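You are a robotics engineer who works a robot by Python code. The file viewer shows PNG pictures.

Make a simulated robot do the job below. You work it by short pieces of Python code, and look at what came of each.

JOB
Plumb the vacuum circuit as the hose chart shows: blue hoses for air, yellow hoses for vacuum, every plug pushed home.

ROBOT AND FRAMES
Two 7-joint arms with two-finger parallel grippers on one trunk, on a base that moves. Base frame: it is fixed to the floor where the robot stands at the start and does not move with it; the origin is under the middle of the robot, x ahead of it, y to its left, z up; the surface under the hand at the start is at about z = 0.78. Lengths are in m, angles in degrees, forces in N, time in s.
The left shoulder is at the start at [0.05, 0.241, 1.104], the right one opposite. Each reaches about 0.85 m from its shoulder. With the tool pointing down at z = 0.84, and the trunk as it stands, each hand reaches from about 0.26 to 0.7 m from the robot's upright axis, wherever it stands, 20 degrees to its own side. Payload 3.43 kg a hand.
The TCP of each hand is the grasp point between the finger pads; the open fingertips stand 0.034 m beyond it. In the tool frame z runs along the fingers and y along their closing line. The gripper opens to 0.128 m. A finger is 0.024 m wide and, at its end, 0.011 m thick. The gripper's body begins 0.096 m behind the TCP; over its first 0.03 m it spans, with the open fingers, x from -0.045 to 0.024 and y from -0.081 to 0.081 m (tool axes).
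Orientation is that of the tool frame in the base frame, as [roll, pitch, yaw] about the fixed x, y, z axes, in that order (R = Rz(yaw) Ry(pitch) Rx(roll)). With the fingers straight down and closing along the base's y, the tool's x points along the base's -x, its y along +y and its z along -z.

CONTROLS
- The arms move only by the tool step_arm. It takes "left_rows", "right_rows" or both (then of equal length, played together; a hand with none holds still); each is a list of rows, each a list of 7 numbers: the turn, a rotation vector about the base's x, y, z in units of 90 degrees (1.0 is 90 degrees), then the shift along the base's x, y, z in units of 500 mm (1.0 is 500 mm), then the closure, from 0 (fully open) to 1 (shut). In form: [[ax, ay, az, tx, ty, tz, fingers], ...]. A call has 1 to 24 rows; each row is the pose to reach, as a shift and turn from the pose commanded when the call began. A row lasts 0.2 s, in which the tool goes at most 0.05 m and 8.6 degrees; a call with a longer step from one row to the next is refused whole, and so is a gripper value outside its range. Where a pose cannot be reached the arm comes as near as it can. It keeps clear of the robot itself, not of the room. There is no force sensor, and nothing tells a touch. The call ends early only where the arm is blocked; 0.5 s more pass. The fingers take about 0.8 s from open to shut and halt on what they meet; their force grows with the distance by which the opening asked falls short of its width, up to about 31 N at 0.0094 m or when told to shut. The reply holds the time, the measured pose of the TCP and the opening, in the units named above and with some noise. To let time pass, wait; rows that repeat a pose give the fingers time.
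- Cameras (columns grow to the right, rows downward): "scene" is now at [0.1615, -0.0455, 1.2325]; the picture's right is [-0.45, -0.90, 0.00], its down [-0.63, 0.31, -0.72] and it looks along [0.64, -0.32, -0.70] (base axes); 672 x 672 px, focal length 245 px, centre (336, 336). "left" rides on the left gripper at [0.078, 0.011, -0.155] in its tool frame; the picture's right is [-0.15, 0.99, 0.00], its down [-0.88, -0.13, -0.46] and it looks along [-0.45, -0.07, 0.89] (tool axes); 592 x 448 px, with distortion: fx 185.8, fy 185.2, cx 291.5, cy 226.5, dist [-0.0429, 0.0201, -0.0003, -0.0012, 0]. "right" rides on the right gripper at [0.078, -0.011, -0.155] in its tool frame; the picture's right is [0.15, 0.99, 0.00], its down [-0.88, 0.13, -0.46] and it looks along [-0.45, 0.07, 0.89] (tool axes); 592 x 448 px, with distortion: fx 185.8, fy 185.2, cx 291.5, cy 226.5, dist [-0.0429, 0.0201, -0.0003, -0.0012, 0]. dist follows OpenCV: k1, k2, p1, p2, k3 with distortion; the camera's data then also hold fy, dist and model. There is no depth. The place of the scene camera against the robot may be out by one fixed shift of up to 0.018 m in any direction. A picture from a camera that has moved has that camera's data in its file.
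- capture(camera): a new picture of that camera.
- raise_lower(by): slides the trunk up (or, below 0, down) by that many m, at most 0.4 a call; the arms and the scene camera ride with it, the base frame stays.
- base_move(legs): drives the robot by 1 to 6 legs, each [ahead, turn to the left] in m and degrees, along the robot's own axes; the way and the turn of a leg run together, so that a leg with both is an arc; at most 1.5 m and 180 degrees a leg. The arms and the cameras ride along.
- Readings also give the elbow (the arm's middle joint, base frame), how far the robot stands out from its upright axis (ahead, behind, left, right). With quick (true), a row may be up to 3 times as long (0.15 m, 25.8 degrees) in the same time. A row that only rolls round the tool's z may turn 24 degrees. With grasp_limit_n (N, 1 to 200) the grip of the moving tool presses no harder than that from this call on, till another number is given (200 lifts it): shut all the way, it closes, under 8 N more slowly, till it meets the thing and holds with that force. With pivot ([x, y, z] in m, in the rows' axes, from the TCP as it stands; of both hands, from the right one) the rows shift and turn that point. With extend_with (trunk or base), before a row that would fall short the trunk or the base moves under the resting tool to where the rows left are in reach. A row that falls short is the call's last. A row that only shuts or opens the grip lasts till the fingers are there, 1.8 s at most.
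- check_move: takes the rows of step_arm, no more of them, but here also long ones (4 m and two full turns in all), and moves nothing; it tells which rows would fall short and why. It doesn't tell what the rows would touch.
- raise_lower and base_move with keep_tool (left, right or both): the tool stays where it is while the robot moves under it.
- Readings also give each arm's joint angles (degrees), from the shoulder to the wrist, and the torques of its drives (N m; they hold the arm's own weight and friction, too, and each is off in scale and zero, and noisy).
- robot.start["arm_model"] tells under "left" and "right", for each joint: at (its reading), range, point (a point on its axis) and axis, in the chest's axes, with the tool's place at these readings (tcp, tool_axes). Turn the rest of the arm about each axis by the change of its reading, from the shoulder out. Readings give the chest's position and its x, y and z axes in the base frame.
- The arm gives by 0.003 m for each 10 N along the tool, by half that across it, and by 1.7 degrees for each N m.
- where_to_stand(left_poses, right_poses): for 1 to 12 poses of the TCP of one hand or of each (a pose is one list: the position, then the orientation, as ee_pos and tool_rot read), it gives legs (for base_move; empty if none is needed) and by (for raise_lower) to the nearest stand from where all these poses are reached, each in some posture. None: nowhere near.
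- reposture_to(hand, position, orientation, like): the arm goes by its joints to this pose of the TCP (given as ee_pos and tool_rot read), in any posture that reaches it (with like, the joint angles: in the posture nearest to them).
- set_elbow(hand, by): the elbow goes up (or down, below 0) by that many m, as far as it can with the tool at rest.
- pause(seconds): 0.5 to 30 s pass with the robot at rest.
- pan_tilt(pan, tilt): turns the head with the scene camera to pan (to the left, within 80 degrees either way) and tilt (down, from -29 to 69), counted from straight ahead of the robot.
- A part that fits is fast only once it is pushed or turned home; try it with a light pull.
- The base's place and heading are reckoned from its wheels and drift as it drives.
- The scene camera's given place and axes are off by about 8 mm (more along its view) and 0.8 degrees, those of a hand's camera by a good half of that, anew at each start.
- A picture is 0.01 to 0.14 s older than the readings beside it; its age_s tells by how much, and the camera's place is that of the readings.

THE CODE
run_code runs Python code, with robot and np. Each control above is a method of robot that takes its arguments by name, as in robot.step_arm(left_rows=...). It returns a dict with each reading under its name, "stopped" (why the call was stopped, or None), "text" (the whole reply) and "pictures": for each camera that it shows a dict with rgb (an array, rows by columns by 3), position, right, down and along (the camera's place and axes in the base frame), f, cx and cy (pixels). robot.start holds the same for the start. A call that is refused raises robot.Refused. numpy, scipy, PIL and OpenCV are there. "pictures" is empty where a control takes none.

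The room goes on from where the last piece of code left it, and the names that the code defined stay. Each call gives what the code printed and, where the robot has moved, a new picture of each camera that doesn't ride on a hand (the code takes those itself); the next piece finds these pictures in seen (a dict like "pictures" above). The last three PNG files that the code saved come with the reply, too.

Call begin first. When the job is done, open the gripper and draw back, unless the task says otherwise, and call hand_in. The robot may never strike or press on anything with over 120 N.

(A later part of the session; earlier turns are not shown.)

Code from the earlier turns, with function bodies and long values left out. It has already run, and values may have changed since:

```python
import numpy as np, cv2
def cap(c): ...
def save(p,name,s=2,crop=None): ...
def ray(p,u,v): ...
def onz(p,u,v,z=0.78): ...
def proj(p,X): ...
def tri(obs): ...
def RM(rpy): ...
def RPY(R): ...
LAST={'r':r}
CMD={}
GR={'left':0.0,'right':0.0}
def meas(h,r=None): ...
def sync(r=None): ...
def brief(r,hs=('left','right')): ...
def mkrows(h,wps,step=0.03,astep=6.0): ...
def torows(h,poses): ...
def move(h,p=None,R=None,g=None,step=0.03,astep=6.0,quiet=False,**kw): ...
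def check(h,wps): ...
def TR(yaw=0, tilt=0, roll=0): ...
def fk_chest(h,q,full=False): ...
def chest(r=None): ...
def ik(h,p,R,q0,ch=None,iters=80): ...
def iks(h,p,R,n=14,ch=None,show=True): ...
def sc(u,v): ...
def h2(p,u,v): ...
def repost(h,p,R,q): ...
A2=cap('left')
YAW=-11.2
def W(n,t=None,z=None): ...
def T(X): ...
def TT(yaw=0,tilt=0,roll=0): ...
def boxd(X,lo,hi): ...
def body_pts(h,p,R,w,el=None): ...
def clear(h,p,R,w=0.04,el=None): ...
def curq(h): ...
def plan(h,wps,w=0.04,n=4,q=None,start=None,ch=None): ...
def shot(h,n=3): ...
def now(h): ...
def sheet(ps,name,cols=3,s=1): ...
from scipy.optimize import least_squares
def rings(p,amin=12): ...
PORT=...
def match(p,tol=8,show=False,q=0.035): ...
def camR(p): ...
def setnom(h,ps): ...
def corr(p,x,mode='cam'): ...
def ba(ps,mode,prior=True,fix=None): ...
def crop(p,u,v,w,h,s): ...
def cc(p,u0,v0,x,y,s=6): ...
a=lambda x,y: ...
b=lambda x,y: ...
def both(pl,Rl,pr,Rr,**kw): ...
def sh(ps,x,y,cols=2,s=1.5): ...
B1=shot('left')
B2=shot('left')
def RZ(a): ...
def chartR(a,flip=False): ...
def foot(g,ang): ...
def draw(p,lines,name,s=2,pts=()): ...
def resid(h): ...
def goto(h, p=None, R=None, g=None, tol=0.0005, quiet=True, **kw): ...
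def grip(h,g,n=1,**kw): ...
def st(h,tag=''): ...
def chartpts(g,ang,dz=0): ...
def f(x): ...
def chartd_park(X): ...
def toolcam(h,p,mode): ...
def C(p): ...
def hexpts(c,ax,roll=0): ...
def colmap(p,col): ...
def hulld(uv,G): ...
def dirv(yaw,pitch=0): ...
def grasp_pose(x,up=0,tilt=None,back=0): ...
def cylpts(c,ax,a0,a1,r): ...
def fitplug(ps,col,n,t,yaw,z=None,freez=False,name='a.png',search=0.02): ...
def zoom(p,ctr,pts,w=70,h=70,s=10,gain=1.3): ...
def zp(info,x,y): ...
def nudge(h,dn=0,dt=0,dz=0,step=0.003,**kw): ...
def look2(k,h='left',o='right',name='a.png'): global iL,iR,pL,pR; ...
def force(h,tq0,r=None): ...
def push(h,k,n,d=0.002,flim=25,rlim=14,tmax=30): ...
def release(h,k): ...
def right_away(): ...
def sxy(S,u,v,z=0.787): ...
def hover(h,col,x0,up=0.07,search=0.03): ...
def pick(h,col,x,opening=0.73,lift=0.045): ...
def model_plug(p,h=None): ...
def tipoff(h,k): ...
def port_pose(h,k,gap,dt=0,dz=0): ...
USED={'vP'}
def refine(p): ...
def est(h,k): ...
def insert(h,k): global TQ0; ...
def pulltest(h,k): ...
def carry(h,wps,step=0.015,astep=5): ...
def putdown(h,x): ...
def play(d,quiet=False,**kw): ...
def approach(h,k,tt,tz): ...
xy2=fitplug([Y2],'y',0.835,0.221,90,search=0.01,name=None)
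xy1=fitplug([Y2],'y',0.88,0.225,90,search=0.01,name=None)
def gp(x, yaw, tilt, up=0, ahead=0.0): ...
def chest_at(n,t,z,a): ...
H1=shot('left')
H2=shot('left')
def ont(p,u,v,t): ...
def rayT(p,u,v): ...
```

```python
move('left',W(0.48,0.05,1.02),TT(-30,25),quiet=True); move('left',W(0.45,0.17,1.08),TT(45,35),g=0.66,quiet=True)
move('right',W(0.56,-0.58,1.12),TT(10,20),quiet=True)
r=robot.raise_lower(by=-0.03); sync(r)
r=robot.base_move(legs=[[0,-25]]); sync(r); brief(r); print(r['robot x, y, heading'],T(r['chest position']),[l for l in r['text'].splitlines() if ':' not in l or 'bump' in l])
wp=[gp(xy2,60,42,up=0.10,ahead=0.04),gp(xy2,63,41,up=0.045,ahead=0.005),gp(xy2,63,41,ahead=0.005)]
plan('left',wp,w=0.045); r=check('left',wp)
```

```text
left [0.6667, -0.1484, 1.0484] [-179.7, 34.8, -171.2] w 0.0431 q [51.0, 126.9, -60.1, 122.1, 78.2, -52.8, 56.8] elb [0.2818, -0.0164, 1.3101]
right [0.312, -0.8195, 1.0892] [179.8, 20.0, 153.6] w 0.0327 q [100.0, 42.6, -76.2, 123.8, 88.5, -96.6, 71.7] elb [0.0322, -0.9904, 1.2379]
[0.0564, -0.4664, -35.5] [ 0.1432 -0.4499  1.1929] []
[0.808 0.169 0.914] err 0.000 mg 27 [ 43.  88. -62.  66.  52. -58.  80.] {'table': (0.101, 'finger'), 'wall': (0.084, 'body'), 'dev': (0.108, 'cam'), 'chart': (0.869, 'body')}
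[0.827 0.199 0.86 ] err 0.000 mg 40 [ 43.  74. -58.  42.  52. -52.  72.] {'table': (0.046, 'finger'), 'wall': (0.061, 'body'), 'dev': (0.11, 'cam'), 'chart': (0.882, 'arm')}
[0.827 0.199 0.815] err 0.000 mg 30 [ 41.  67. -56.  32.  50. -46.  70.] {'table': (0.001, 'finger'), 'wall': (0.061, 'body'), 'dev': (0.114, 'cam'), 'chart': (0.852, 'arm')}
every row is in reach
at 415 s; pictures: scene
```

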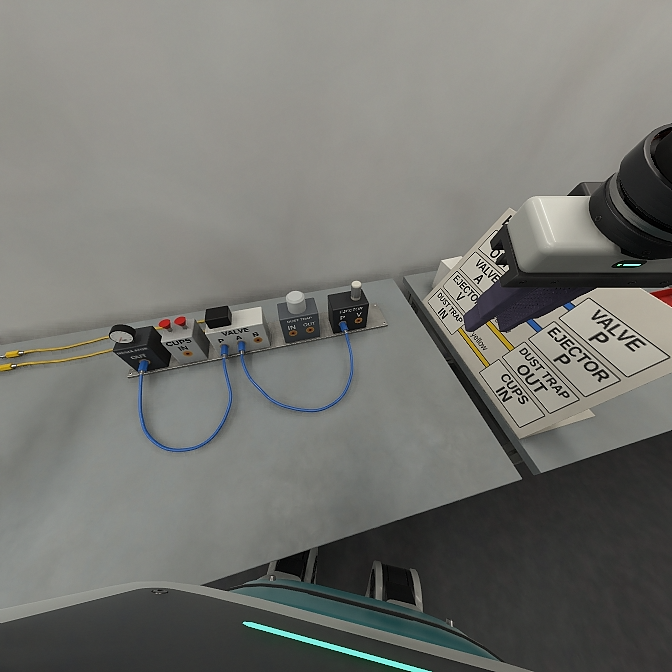

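```python
r=robot.pan_tilt(pan=45,tilt=45); LAST['r']=r
move('left',W(0.72,0.1,1.02),TT(50,40),quiet=True)
goto('left',*wp[0],step=0.02,tol=0.002); Ya=shot('left'); print(now('left'))
goto('left',*wp[1],step=0.015,tol=0.002); Yb=shot('left'); print(now('left')); save(Yb,'b.png')
xy2=fitplug([Ya,Yb],'y',xy2[0],xy2[1],90,search=0.008,name='a.png'); xy1=fitplug([Ya],'y',xy1[0],xy1[1],90,search=0.008,name='c.png')
```

```text
{'table': (0.102, 'finger'), 'wall': (0.084, 'body'), 'dev': (0.108, 'cam'), 'chart': (0.905, 'cam')}
{'table': (0.045, 'finger'), 'wall': (0.062, 'body'), 'dev': (0.121, 'cam'), 'chart': (0.883, 'arm')}
plug n,t,z,yaw,pad [ 0.8403  0.2121  0.787  90.9441 -0.3019] rms 0.123
plug n,t,z,yaw,pad [ 0.8838  0.2176  0.787  89.7507 -0.2915] rms 0.124
at 424 s; pictures: scene, b.png, a.png, c.png
```

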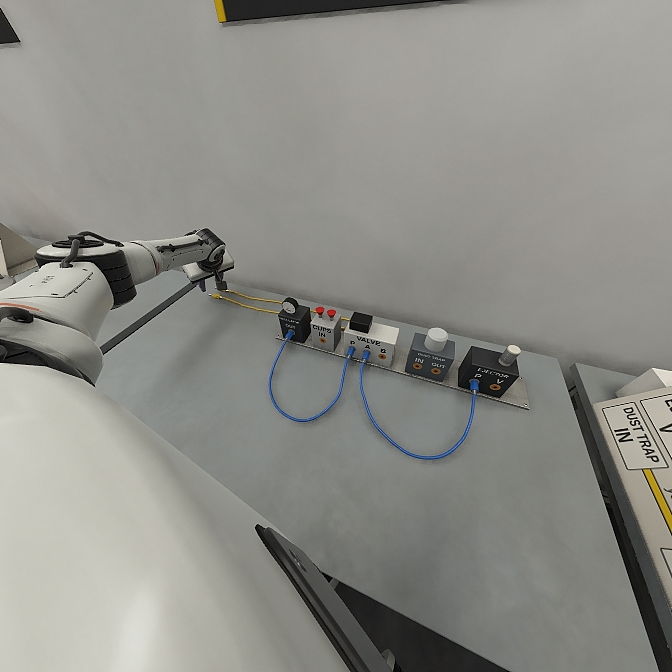

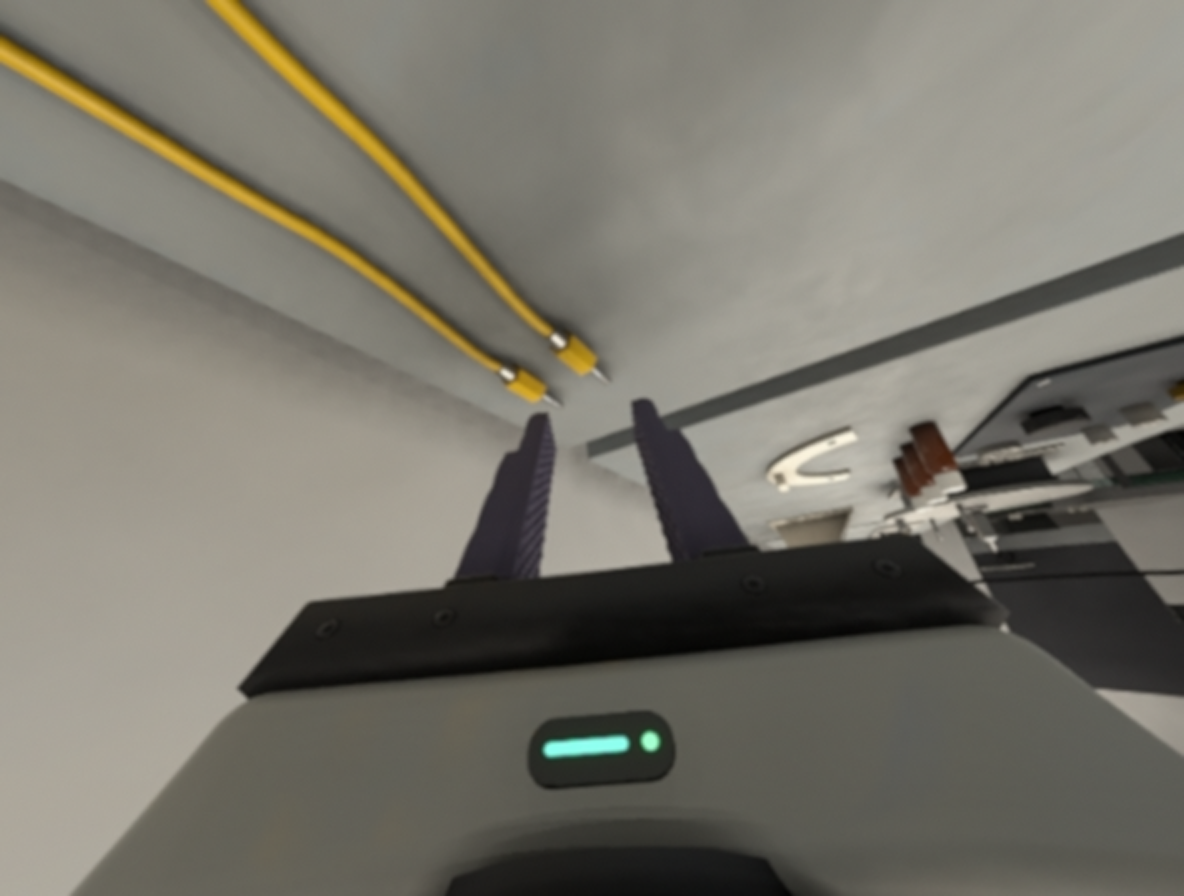

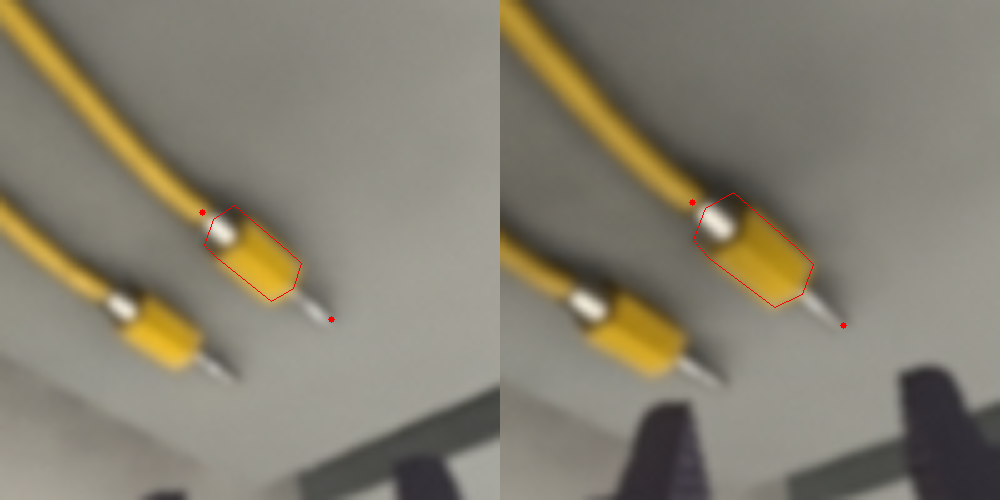

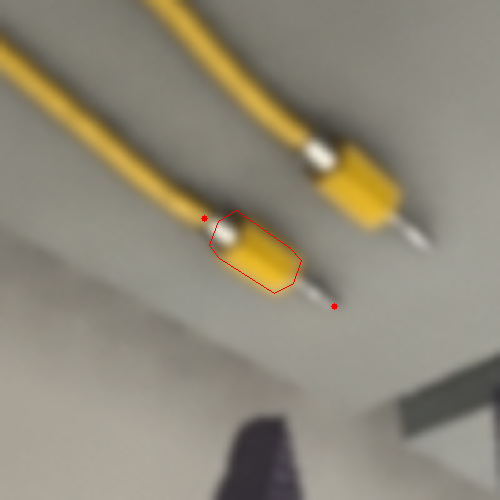

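```python
goto('left',*gp(xy2,64,41,up=0.02,ahead=0.002),g=0.69,step=0.01,tol=0.001); Yc=shot('left')
xy2=fitplug([Yc],'y',xy2[0],xy2[1],90,search=0.006,name=None)
goto('left',*gp(xy2,64,41,up=0.0005,ahead=0.002),step=0.006,tol=0.001); st('left'); Yd=shot('left'); brief(LAST['r'],['left'])
sheet([crop(q,290,205,100,90,6) for q in (Yc,Yd)],'a.png',2)
```

```text
plug n,t,z,yaw,pad [ 0.8399  0.2112  0.787  89.0916 -0.408 ] rms 0.13
 tcp [0.8331 0.1986 0.8135] res [-0.1  1.1 -1.7] [ 0.4   0.14 -0.04] w 0.04 tq [8.76, 10.22, 2.66, -0.98, -0.68, 0.21, 0.11] cz 1.1929
left [0.8558, 0.0329, 0.8136] [179.8, 41.3, -127.4] w 0.04 q [44.7, 64.5, -57.2, 27.3, 49.2, -46.4, 68.4] elb [0.4856, -0.144, 1.0979]
at 428 s; pictures: scene, a.png
```

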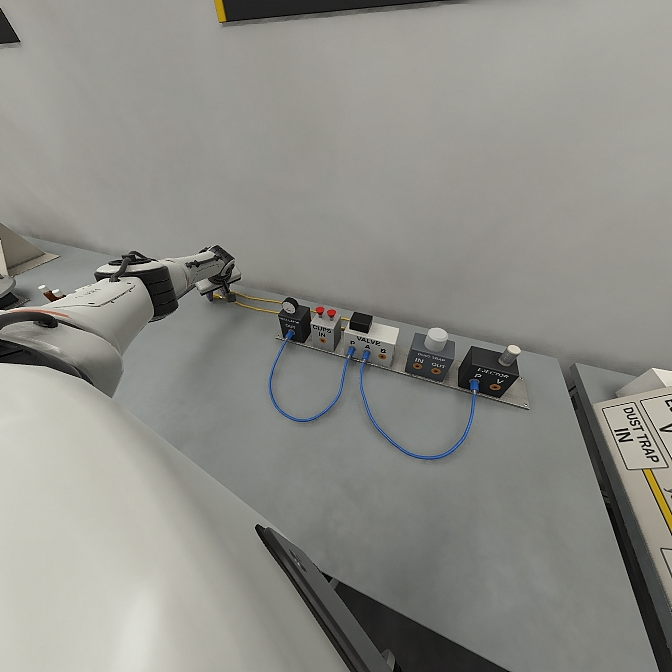

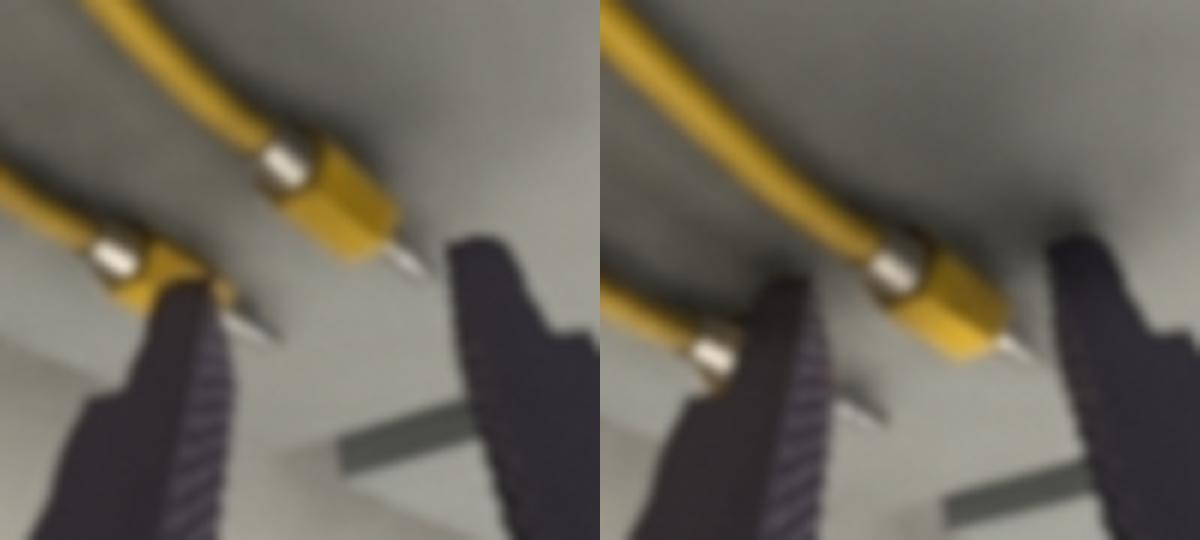

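```python
nudge('left',0,0,0.0008)
for g_ in (0.76,0.82,0.88): grip('left',g_)
grip('left',1.0,2); st('left'); Ye=shot('left')
move('left',CMD['left'][0]+W(-0.005,0.005,0.04),step=0.01,quiet=True); Yf=shot('left'); st('left')
sheet([crop(q,290,205,100,90,6) for q in (Ye,Yf)],'a.png',2)
wp=[(W(0.81,0.23,0.95),TT(64,42)),(W(0.79,0.25,1.12),TT(60,48)),(W(0.70,0.2,1.2),TT(40,45)),(W(0.62,0.0,1.24),TT(10,45))]
plan('left',wp,w=0.02); r=check('left',wp)
```

```text
tcp [0.8342 0.1982 0.8166] res [1.  0.7 0.6] [0.41 0.39 0.16] w 0.0156 tq [7.76, 9.68, 2.3, -0.52, -0.2, 0.25, 0.02] cz 1.1929
 tcp [0.8278 0.2025 0.855 ] res [-0.4  0.1 -1. ] [0.14 0.52 0.06] w 0.0156 tq [8.22, 11.11, 3.54, -1.46, -0.74, 0.26, 0.01] cz 1.1929
[0.81 0.23 0.95] err 0.000 mg 40 [ 44.  84. -52.  50.  54. -59.  66.] {'table': (0.066, 'finger'), 'wall': (0.064, 'body'), 'dev': (0.133, 'cam'), 'chart': (0.889, 'arm')}
[0.79 0.25 1.12] err 0.000 mg 43 [ 52.  95. -39.  60.  49. -72.  53.] {'table': (0.18, 'finger'), 'wall': (0.086, 'body'), 'dev': (0.191, 'cam'), 'chart': (0.939, 'arm')}
[0.7 0.2 1.2] err 0.000 mg 25 [ 62. 121. -49.  84.  78. -70.  36.] {'table': (0.328, 'finger'), 'wall': (0.137, 'body'), 'dev': (0.302, 'cam'), 'chart': (0.984, 'arm')}
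[0.62 0.   1.24] err 0.000 mg 18 [ 84. 129. -42. 117.  94. -86.  27.] {'table': (0.377, 'arm'), 'wall': (0.232, 'finger'), 'dev': (0.298, 'finger'), 'chart': (0.947, 'body')}
every row is in reach
at 435 s; pictures: scene, a.png
```

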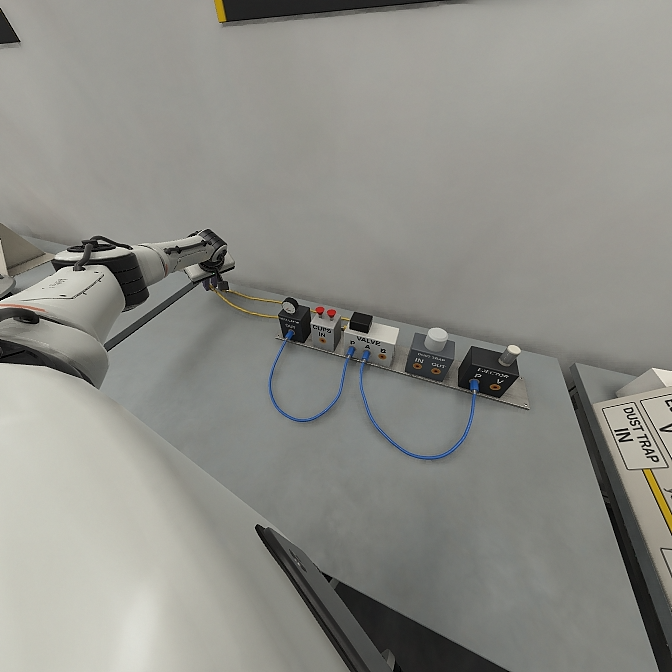

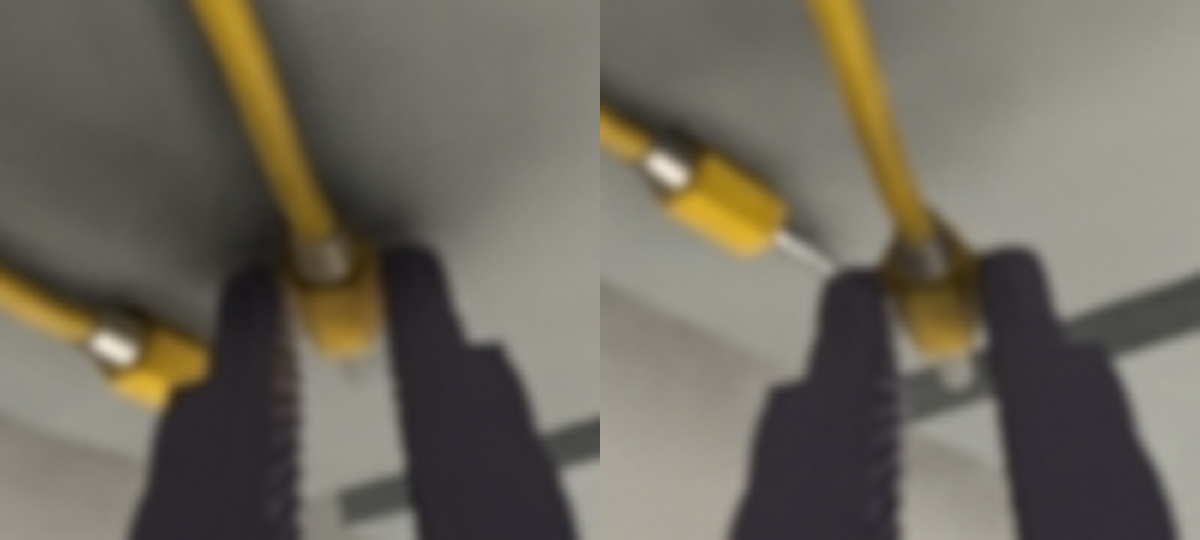

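```python
carry('left',wp[:2],step=0.012); st('left')
S=cap('scene'); save(S,'a.png',4,(130,170,400,420)); p=shot('left'); save(p,'b.png')
```

```text
tcp [0.7903 0.2503 1.1186] res [ 0.3  0.3 -1.4] [0.29 0.3  0.35] w 0.0156 tq [5.27, 10.55, 5.09, 0.26, -0.77, 0.6, 0.0] cz 1.1929
at 441 s; pictures: scene, a.png, b.png
```

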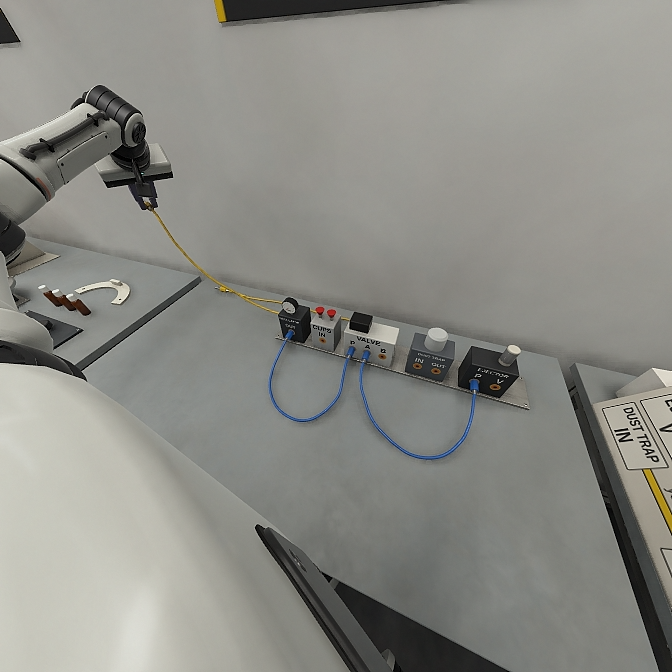

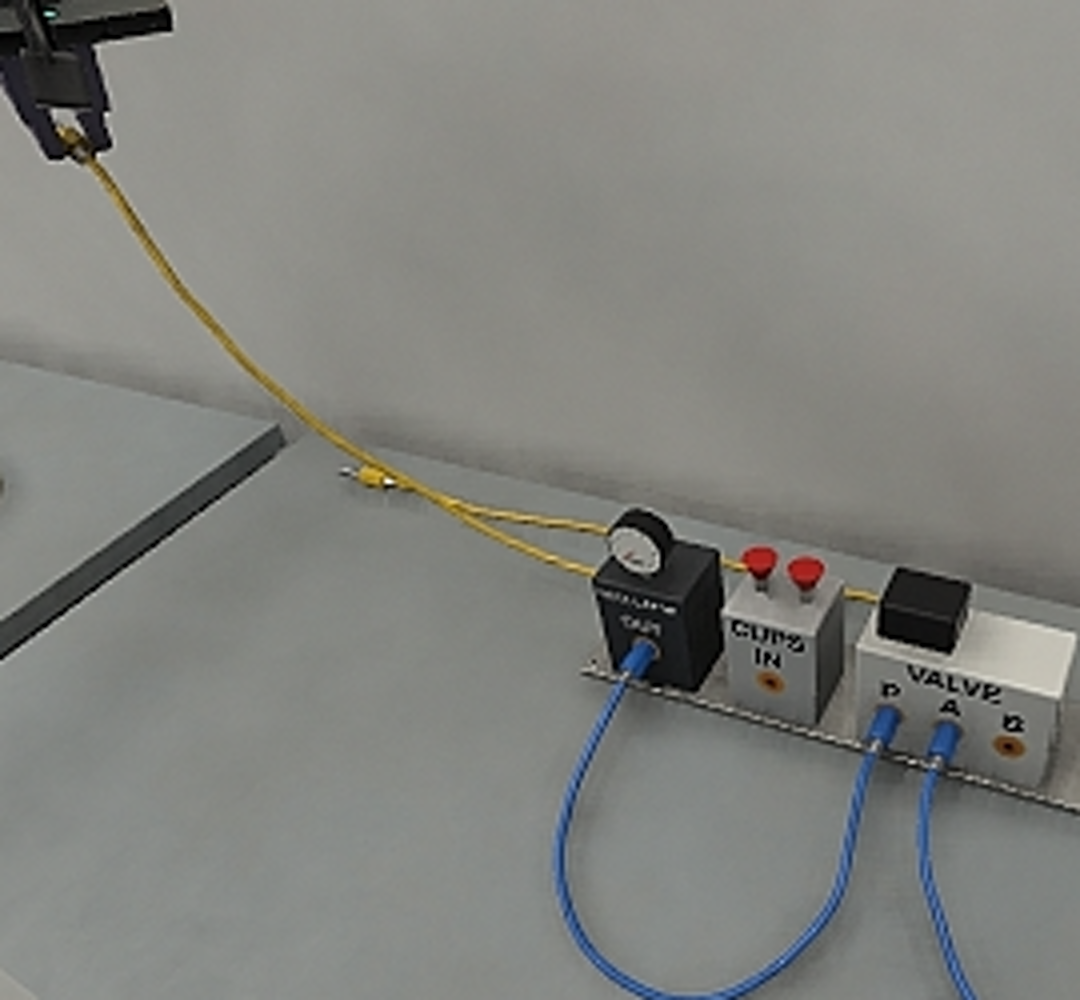

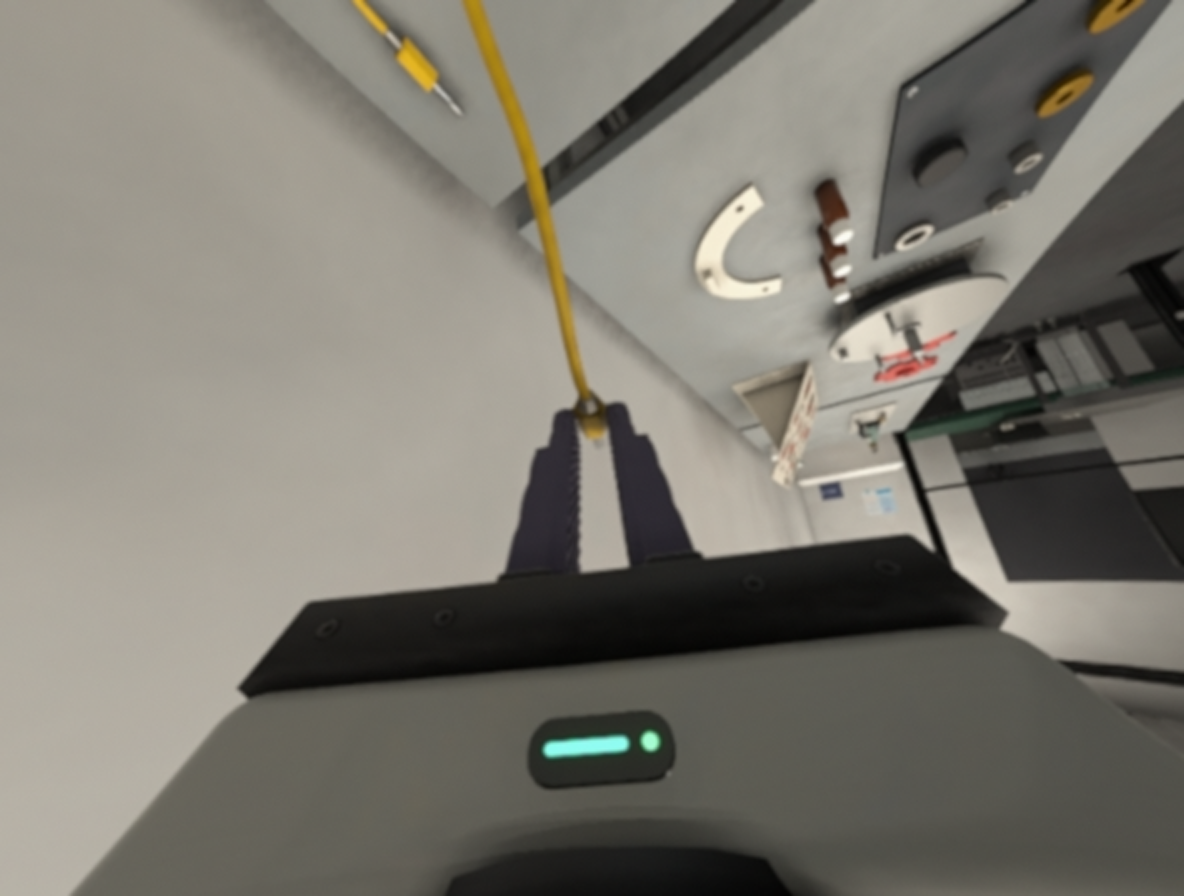

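```python
wp=[(W(0.77,0.27,1.25),TT(55,52))]
plan('left',wp,w=0.02); r=check('left',wp)
carry('left',wp,step=0.012); st('left')
S=cap('scene'); save(S,'a.png',3,(90,90,400,420))
```

```text
[0.77 0.27 1.25] err 0.000 mg 29 [ 76.  81. -13.  53.  17. -86.  20.] {'table': (0.341, 'finger'), 'wall': (0.116, 'body'), 'dev': (0.307, 'cam'), 'chart': (0.929, 'arm')}
every row is in reach
 tcp [0.7701 0.2693 1.2483] res [ 0.1 -0.7 -1.7] [ 0.42  0.08 -0.01] w 0.0156 tq [5.29, 4.1, 2.95, 3.67, -0.48, 0.95, 0.03] cz 1.1925
at 444 s; pictures: scene, a.png
```

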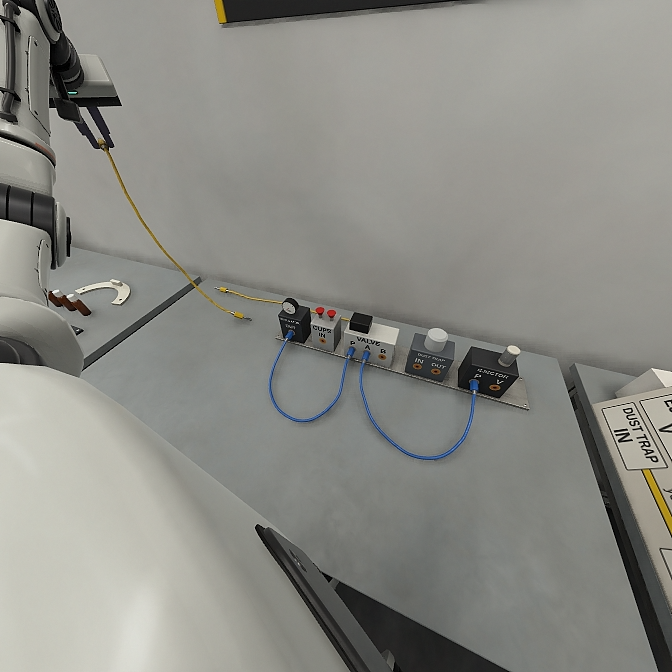

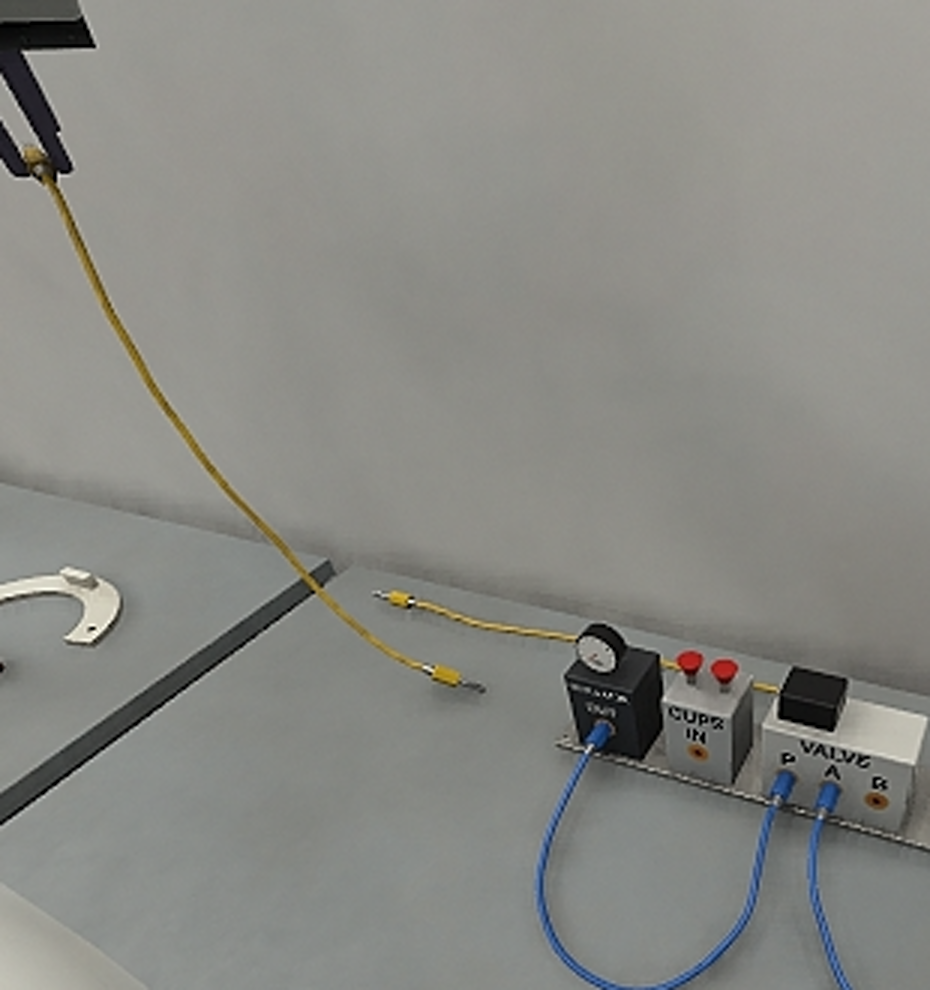

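```python
wp=[(W(0.72,0.18,1.33),TT(40,58)),(W(0.68,0.03,1.37),TT(10,62))]
qe=plan('left',wp,w=0.02); r=check('left',wp)
b0=W(0.1435,-0.4495,0)
st_=(b0+RZ(25)@(wp[-1][0]-b0)+[0,0,0.03],RZ(25)@wp[-1][1]); print(T(st_[0]))
lay=[(W(0.48,0.12,1.38),TT(-20,55)),(W(0.46,-0.05,1.28),TT(-60,48)),(W(0.46,-0.25,1.10),TT(-80,42)),(W(0.46,-0.42,0.92),TT(-80,41)),(W(0.46,-0.54,0.83),TT(-70,41))]
plan('left',lay,w=0.02,q=qe,start=st_,ch=chest_at(0.1435,-0.4495,1.222,0))
```

```text
[0.72 0.18 1.33] err 0.000 mg 27 [ 60. 111. -22.  82.  60. -83.  33.] {'table': (0.359, 'arm'), 'wall': (0.156, 'finger'), 'dev': (0.363, 'arm'), 'chart': (0.954, 'arm')}
[0.68 0.03 1.37] err 0.000 mg 28 [ 71. 119. -22. 100.  86. -81.  22.] {'table': (0.406, 'arm'), 'wall': (0.2, 'finger'), 'dev': (0.42, 'finger'), 'chart': (1.001, 'arm')}
every row is in reach
[0.4271 0.2118 1.4   ]
[0.48 0.12 1.38] err 0.000 mg 19 [ 59. 105.  -7.  77. 121. -96. -25.] {'table': (0.421, 'arm'), 'wall': (0.431, 'finger'), 'dev': (0.519, 'finger'), 'chart': (1.064, 'arm')}
[ 0.46 -0.05  1.28] err 0.000 mg 17 [ 82. 102. -41. 101. 140. -96. -40.] {'table': (0.395, 'arm'), 'wall': (0.436, 'finger'), 'dev': (0.4, 'finger'), 'chart': (0.946, 'finger')}
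[ 0.46 -0.25  1.1 ] err 0.000 mg 8 [ 78.  91. -65. 135. 124. -64. -39.] {'table': (0.287, 'finger'), 'wall': (0.413, 'body'), 'dev': (0.285, 'finger'), 'chart': (0.689, 'finger')}
[ 0.46 -0.42  0.92] err 0.000 mg 3 [ 54.  52. -80. 134.  61. -50.  -1.] {'table': (0.106, 'finger'), 'wall': (0.412, 'body'), 'dev': (0.214, 'body'), 'chart': (0.462, 'finger')}
[ 0.46 -0.54  0.83] err 0.000 mg 13 [ 35.  25. -80. 117.  28. -57.  17.] {'table': (0.016, 'finger'), 'wall': (0.414, 'body'), 'dev': (0.204, 'body'), 'chart': (0.321, 'finger')}
at 444 s; pictures: scene
```

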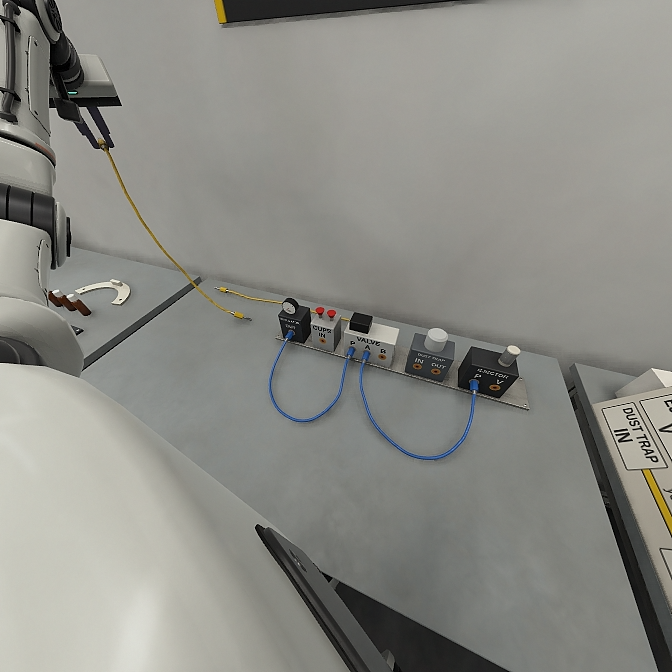

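```python
carry('left',[wp[0],(W(0.73,0.03,1.37),TT(10,62))],step=0.012,astep=3); st('left')
r=robot.pause(seconds=2); LAST['r']=r
S=cap('scene'); save(S,'a.png',1.5)
r=robot.raise_lower(by=0.028); sync(r)
r=robot.base_move(legs=[[0,25]]); sync(r); brief(r); print(r['robot x, y, heading'],T(r['chest position']),T(CMD['left'][0]))
r=robot.pan_tilt(pan=25,tilt=45); LAST['r']=r
```

```text
tcp [0.7307 0.0307 1.3697] res [ 0.7  0.7 -0.3] [0.14 0.02 0.16] w 0.0156 tq [2.75, 1.72, 4.27, -1.11, -0.44, 1.02, 0.02] cz 1.1909
left [0.5013, 0.1425, 1.3978] [179.8, 62.0, -155.5] w 0.0156 q [79.9, 97.2, -18.2, 94.1, 66.4, -94.5, 17.4] elb [0.1744, 0.0724, 1.2451]
right [0.4385, -0.6731, 1.117] [179.8, 20.0, 179.1] w 0.0327 q [100.1, 42.5, -76.0, 123.7, 88.8, -96.8, 71.6] elb [0.2601, -0.9476, 1.2677]
[0.0545, -0.4665, -10.2] [ 0.1425 -0.4498  1.2191] [0.4641 0.2372 1.3978]
at 456 s; pictures: scene, a.png
```

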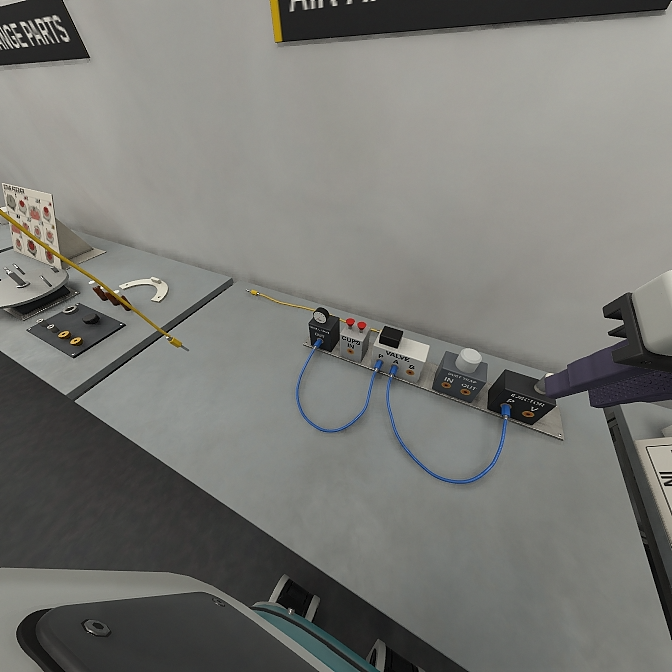

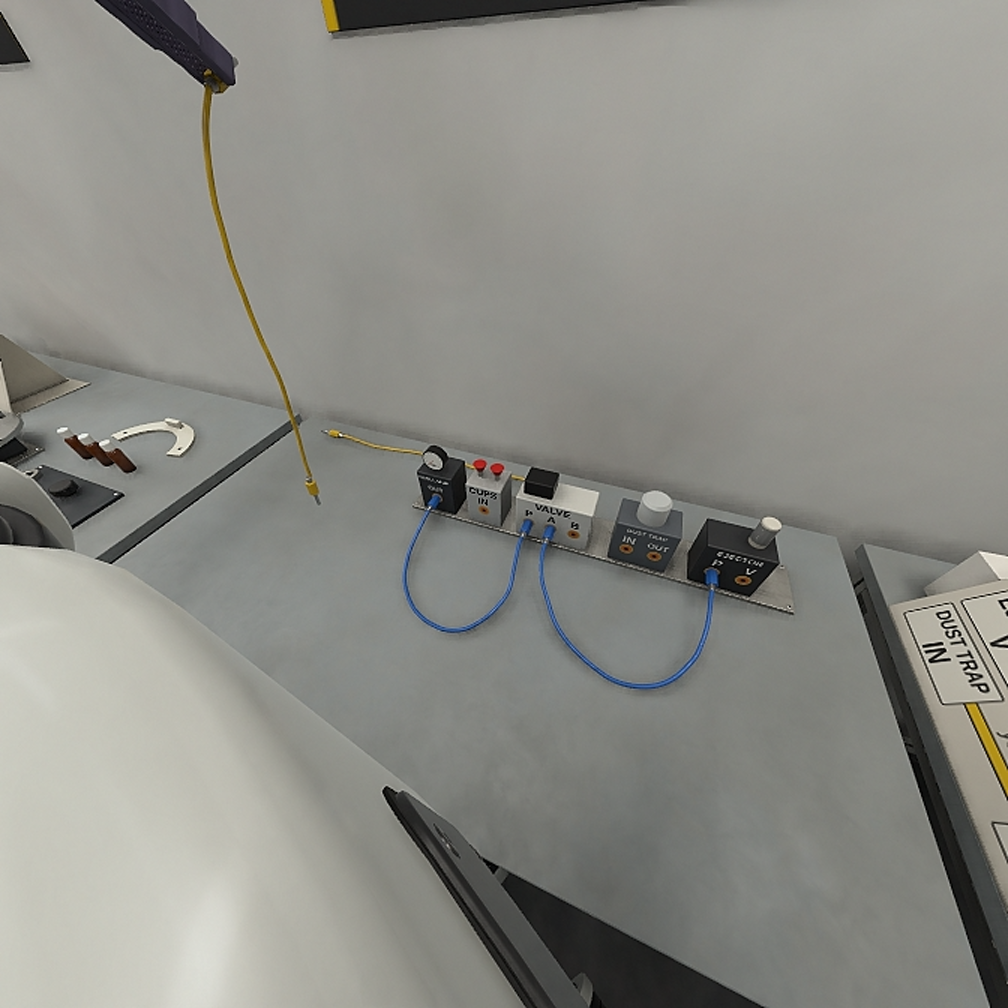

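```python
move('right',W(0.58,-0.76,1.12),TT(0,20),quiet=True)
lay=[(W(0.47,0.15,1.39),TT(-15,55)),(W(0.42,0.07,1.385),TT(-65,48))]
plan('left',lay,w=0.02); r=check('left',lay)
carry('left',lay,step=0.01,astep=3); brief(LAST['r'],['left'])
r=robot.pause(seconds=4); LAST['r']=r
Sa=cap('scene'); r=robot.pause(seconds=0.5); Sb=cap('scene'); sheet([Sa['rgb'][100:550,:400],Sb['rgb'][100:550,:400]],'a.png',2,1.5)
```

```text
[0.47 0.15 1.39] err 0.000 mg 19 [ 49. 106.   2.  71. 119. -95. -26.] {'table': (0.404, 'arm'), 'wall': (0.442, 'finger'), 'dev': (0.543, 'finger'), 'chart': (1.062, 'arm')}
[0.42  0.07  1.385] err 0.051 mg 0 [  13.  116.   14.   51.  154. -115.  -67.] {'table': (0.454, 'arm'), 'wall': (0.453, 'finger'), 'dev': (0.534, 'finger'), 'chart': (1.074, 'arm')}
left hand would fall short: row 2 (row 2: joint 5, 6 at its end (1 is at the shoulder); short by 0.008 m and 5.0 degrees; no clear posture reaches the last pose from here; it does with the tool turned by [12.0, -4.0, 8.0] degrees about the base axes; with extend_with the robot looks for a place from which the rows are in reach)
STOPPED/SHORT None ['left hand out of reach, approached as far as the arm can: row 10 (row 10: joint 5, 6 at its end (1 is at the shoulder); short by 0.004 m and 2.0 degrees)']
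STOPPED: short
left [0.4327, -0.0073, 1.3851] [179.2, 48.8, 108.6] w 0.0156 q [19.2, 122.7, -4.9, 54.4, 163.1, -115.2, -71.1] elb [0.1562, 0.0253, 1.3824]
at 475 s; pictures: scene, a.png
```

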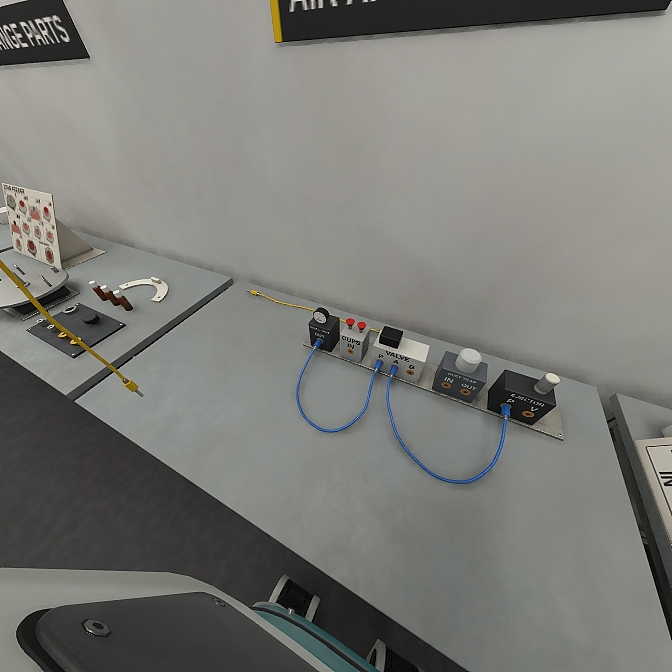

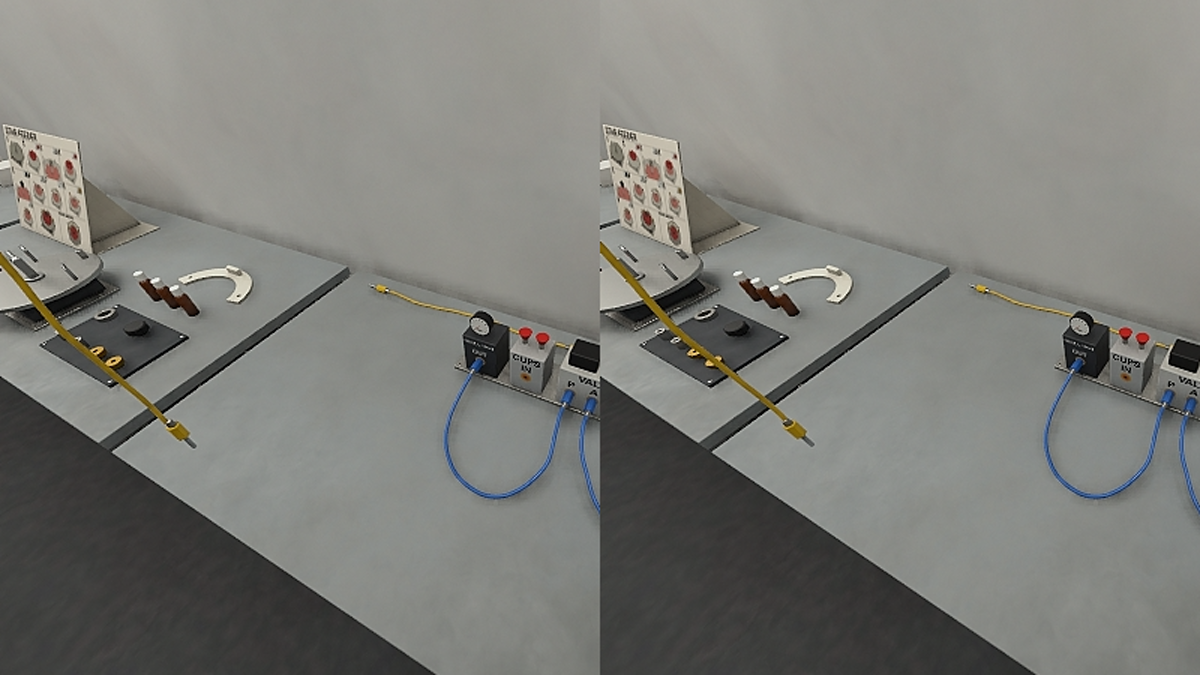

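```python
def checked(h,wps):
    poses=[(np.array(p,float),R,GR[h]) for p,R in wps]
    r=robot.check_move(**{h+'_rows':torows(h,poses)}); ok='every row is in reach' in r['text']
    if not ok: print(r['text'])
    return ok
lay=[(W(0.44,0.03,1.32),TT(-55,50)),(W(0.44,-0.08,1.24),TT(-62,48)),(W(0.45,-0.25,1.10),TT(-78,44)),(W(0.46,-0.42,0.92),TT(-80,41)),(W(0.47,-0.55,0.835),TT(-68,41))]
plan('left',lay,w=0.02)
if checked('left',lay):
    carry('left',lay[:3],step=0.012,astep=3); brief(LAST['r'],['left'])
```

```text
[0.44 0.03 1.32] err 0.000 mg 0 [  64.  102.  -21.   83.  140. -106.  -45.] {'table': (0.411, 'arm'), 'wall': (0.467, 'body'), 'dev': (0.461, 'finger'), 'chart': (1.036, 'finger')}
[ 0.44 -0.08  1.24] err 0.000 mg 13 [ 88. 107. -53. 112. 142. -89. -43.] {'table': (0.383, 'arm'), 'wall': (0.455, 'body'), 'dev': (0.381, 'finger'), 'chart': (0.901, 'finger')}
[ 0.45 -0.25  1.1 ] err 0.000 mg 6 [ 84.  92. -72. 137. 125. -62. -38.] {'table': (0.287, 'finger'), 'wall': (0.425, 'body'), 'dev': (0.294, 'finger'), 'chart': (0.689, 'finger')}
[ 0.46 -0.42  0.92] err 0.000 mg 2 [ 57.  51. -83. 133.  62. -49.   0.] {'table': (0.106, 'finger'), 'wall': (0.412, 'body'), 'dev': (0.214, 'body'), 'chart': (0.462, 'finger')}
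[ 0.47  -0.55   0.835] err 0.000 mg 13 [ 38.  21. -82. 115.  28. -59.  20.] {'table': (0.021, 'finger'), 'wall': (0.412, 'body'), 'dev': (0.198, 'body'), 'chart': (0.312, 'finger')}
left [0.3937, -0.3335, 1.1013] [179.9, 44.2, 91.0] w 0.0156 q [53.5, 93.3, -41.8, 137.0, 126.4, -60.4, -39.4] elb [0.2037, 0.064, 1.2295]
at 486 s; pictures: scene
```

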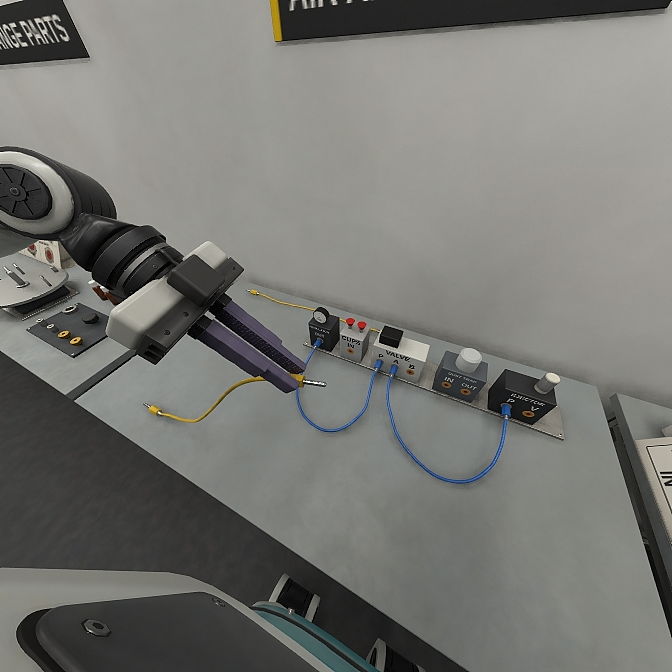

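```python
xd=[0.465,-0.585]
fin=[lay[3],gp(xd,-66,41,up=0.02,ahead=0.002),gp(xd,-66,41,up=0.001,ahead=0.002)]
plan('left',fin,w=0.02)
if checked('left',fin):
    carry('left',fin[:2],step=0.012,astep=3); goto('left',*gp(xd,-66,41,up=0.008,ahead=0.002),tol=0.001); move('left',*fin[2],step=0.004,quiet=True); st('left')
    grip('left',0.86); grip('left',0.7); move('left',CMD['left'][0]+[0,0,0.05],step=0.015,quiet=True)
    pL=shot('left'); xb=fitplug([pL],'y',xd[0],xd[1],-66)
    move('left',W(0.56,-0.35,0.95),TT(-30,30),quiet=True); move('left',W(0.55,0.0,1.03),TT(0,20))
    r=robot.pan_tilt(pan=10,tilt=50); LAST['r']=r
```

```text
[ 0.46 -0.42  0.92] err 0.000 mg 2 [ 42.  48. -66. 133.  62. -59.  -6.] {'table': (0.106, 'finger'), 'wall': (0.412, 'body'), 'dev': (0.214, 'body'), 'chart': (0.462, 'finger')}
[ 0.459 -0.571  0.835] err 0.000 mg 13 [ 31.  16. -77. 114.  23. -64.  18.] {'table': (0.021, 'finger'), 'wall': (0.415, 'body'), 'dev': (0.211, 'body'), 'chart': (0.291, 'finger')}
[ 0.459 -0.571  0.816] err 0.000 mg 30 [ 28.  16. -76. 111.  21. -61.  16.] {'table': (0.002, 'finger'), 'wall': (0.426, 'body'), 'dev': (0.208, 'body'), 'chart': (0.288, 'finger')}
 tcp [ 0.4588 -0.5702  0.8156] res [ 0.   0.8 -0.1] [ 0.24  0.19 -0.17] w 0.0155 tq [7.67, -3.56, 3.48, 4.77, -0.33, 0.62, -0.05] cz 1.2174
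plug n,t,z,yaw,pad [  0.4659  -0.5895   0.787  -71.1372  -0.3561] rms 0.104
left [0.5388, -0.106, 1.0307] [-179.8, 19.8, 168.6] w 0.0382 q [19.6, 99.6, -20.3, 117.5, 90.0, -67.1, 24.5] elb [0.2006, 0.0652, 1.2723]
at 506 s; pictures: scene, a.png
```

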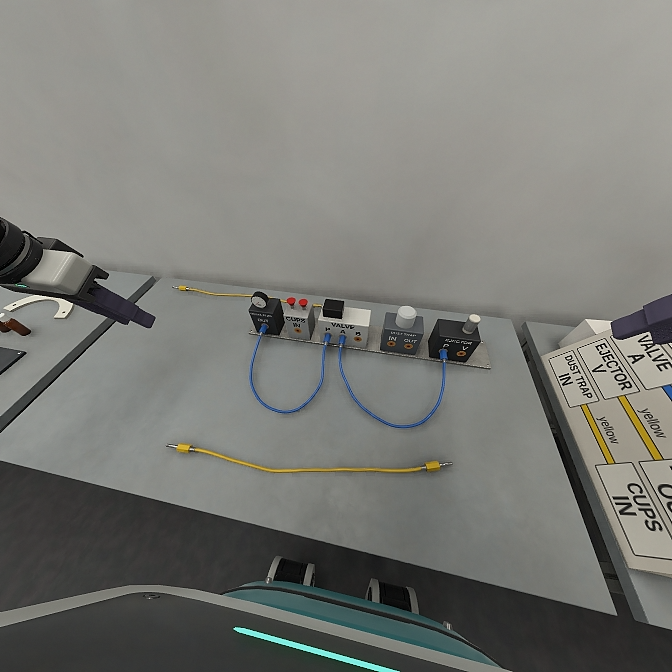

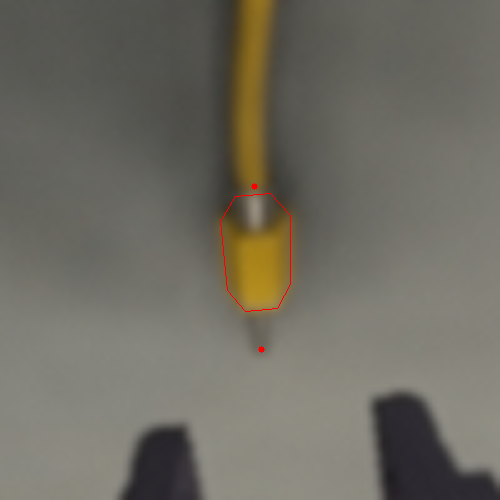

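```python
def reloc(ps,tol=9):
    global YAW
    O=[(C(p),{k:v for k,v in match(C(p),tol,q=0.025).items() if k not in USED}) for p in ps]
    c0=np.mean([PORT[k] for k in PORT],0)
    tf=lambda X,x:c0+RZ(x[3])@(X-c0)+x[:3]
    f=lambda x:np.r_[np.concatenate([proj(q,tf(PORT[k],x))-uv for q,o in O for k,uv in o.items()])/0.4,x[2]/0.001]
    s=least_squares(f,np.zeros(4),x_scale=[.001,.001,.001,.2],loss='soft_l1'); x=s.x
    print('shift mm',T(x[:3])*1000,'turn',round(x[3],2),'rms px',np.sqrt(np.mean(s.fun**2))*0.4,[list(o) for q,o in O])
    for k in PORT: PORT[k]=tf(PORT[k],x)
    return x
move('right',W(0.60,-0.62,0.96),TT(0,25),g=0.0,quiet=True); R1=shot('right')
move('right',W(0.64,-0.56,0.90),TT(0,25),quiet=True); R2=shot('right')
move('right',W(0.63,-0.45,0.90),TT(10,25),quiet=True); R3=shot('right')
reloc([R1,R2,R3]); print({k:T(v).round(4).tolist() for k,v in PORT.items()})
wp=[(W(0.55,-0.60,0.94),TT(-25,25)),grasp_pose(xb,0.05),grasp_pose(xb,0.0),(W(0.55,-0.65,0.87),TT(-25,25)),(W(0.65,-0.664,0.855),TT(0,25))]
plan('right',wp); print(checked('right',wp))
```

```text
shift mm [ 1.5636  0.9498 -0.8478] turn 0.1 rms px 0.238561635811781 [['vB', 'dOUT', 'eV'], ['dIN', 'dOUT'], ['vB', 'dIN', 'eV']]
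{'reg': [0.7334, -0.1415, 0.8223], 'cups': [0.7339, -0.2363, 0.8224], 'vP': [0.7334, -0.321, 0.823], 'vA': [0.7337, -0.361, 0.8231], 'vB': [0.7336, -0.4009, 0.8233], 'dIN': [0.7347, -0.489, 0.8227], 'dOUT': [0.7349, -0.5328, 0.8227], 'eP': [0.7346, -0.6191, 0.8233], 'eV': [0.7347, -0.6629, 0.8235]}
[ 0.55 -0.6   0.94] err 0.000 mg 15 [ 83.  37. -98. 128.  56. -96. 118.] {'table': (0.094, 'finger'), 'wall': (0.315, 'finger'), 'dev': (0.095, 'finger'), 'chart': (0.16, 'arm')}
[ 0.461 -0.574  0.867] err 0.004 mg 0 [  68.   21.  -99.  119.   61. -111.  172.] {'table': (0.051, 'finger'), 'wall': (0.372, 'body'), 'dev': (0.165, 'finger'), 'chart': (0.178, 'arm')}
[ 0.461 -0.574  0.817] err 0.000 mg 0 [  56.   22.  -95.  114.   48. -112.  166.] {'table': (0.001, 'finger'), 'wall': (0.409, 'body'), 'dev': (0.192, 'body'), 'chart': (0.165, 'arm')}
[ 0.55 -0.65  0.87] err 0.000 mg 6 [ 67.  47. -96. 127.  40. -90. 110.] {'table': (0.014, 'finger'), 'wall': (0.364, 'body'), 'dev': (0.145, 'finger'), 'chart': (0.095, 'arm')}
[ 0.65  -0.664  0.855] err 0.000 mg 20 [ 63.  51. -86. 109.  45. -69.  67.] {'table': (0.039, 'finger'), 'wall': (0.276, 'finger'), 'dev': (0.056, 'finger'), 'chart': (0.08, 'arm')}
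True
at 513 s; pictures: scene
```

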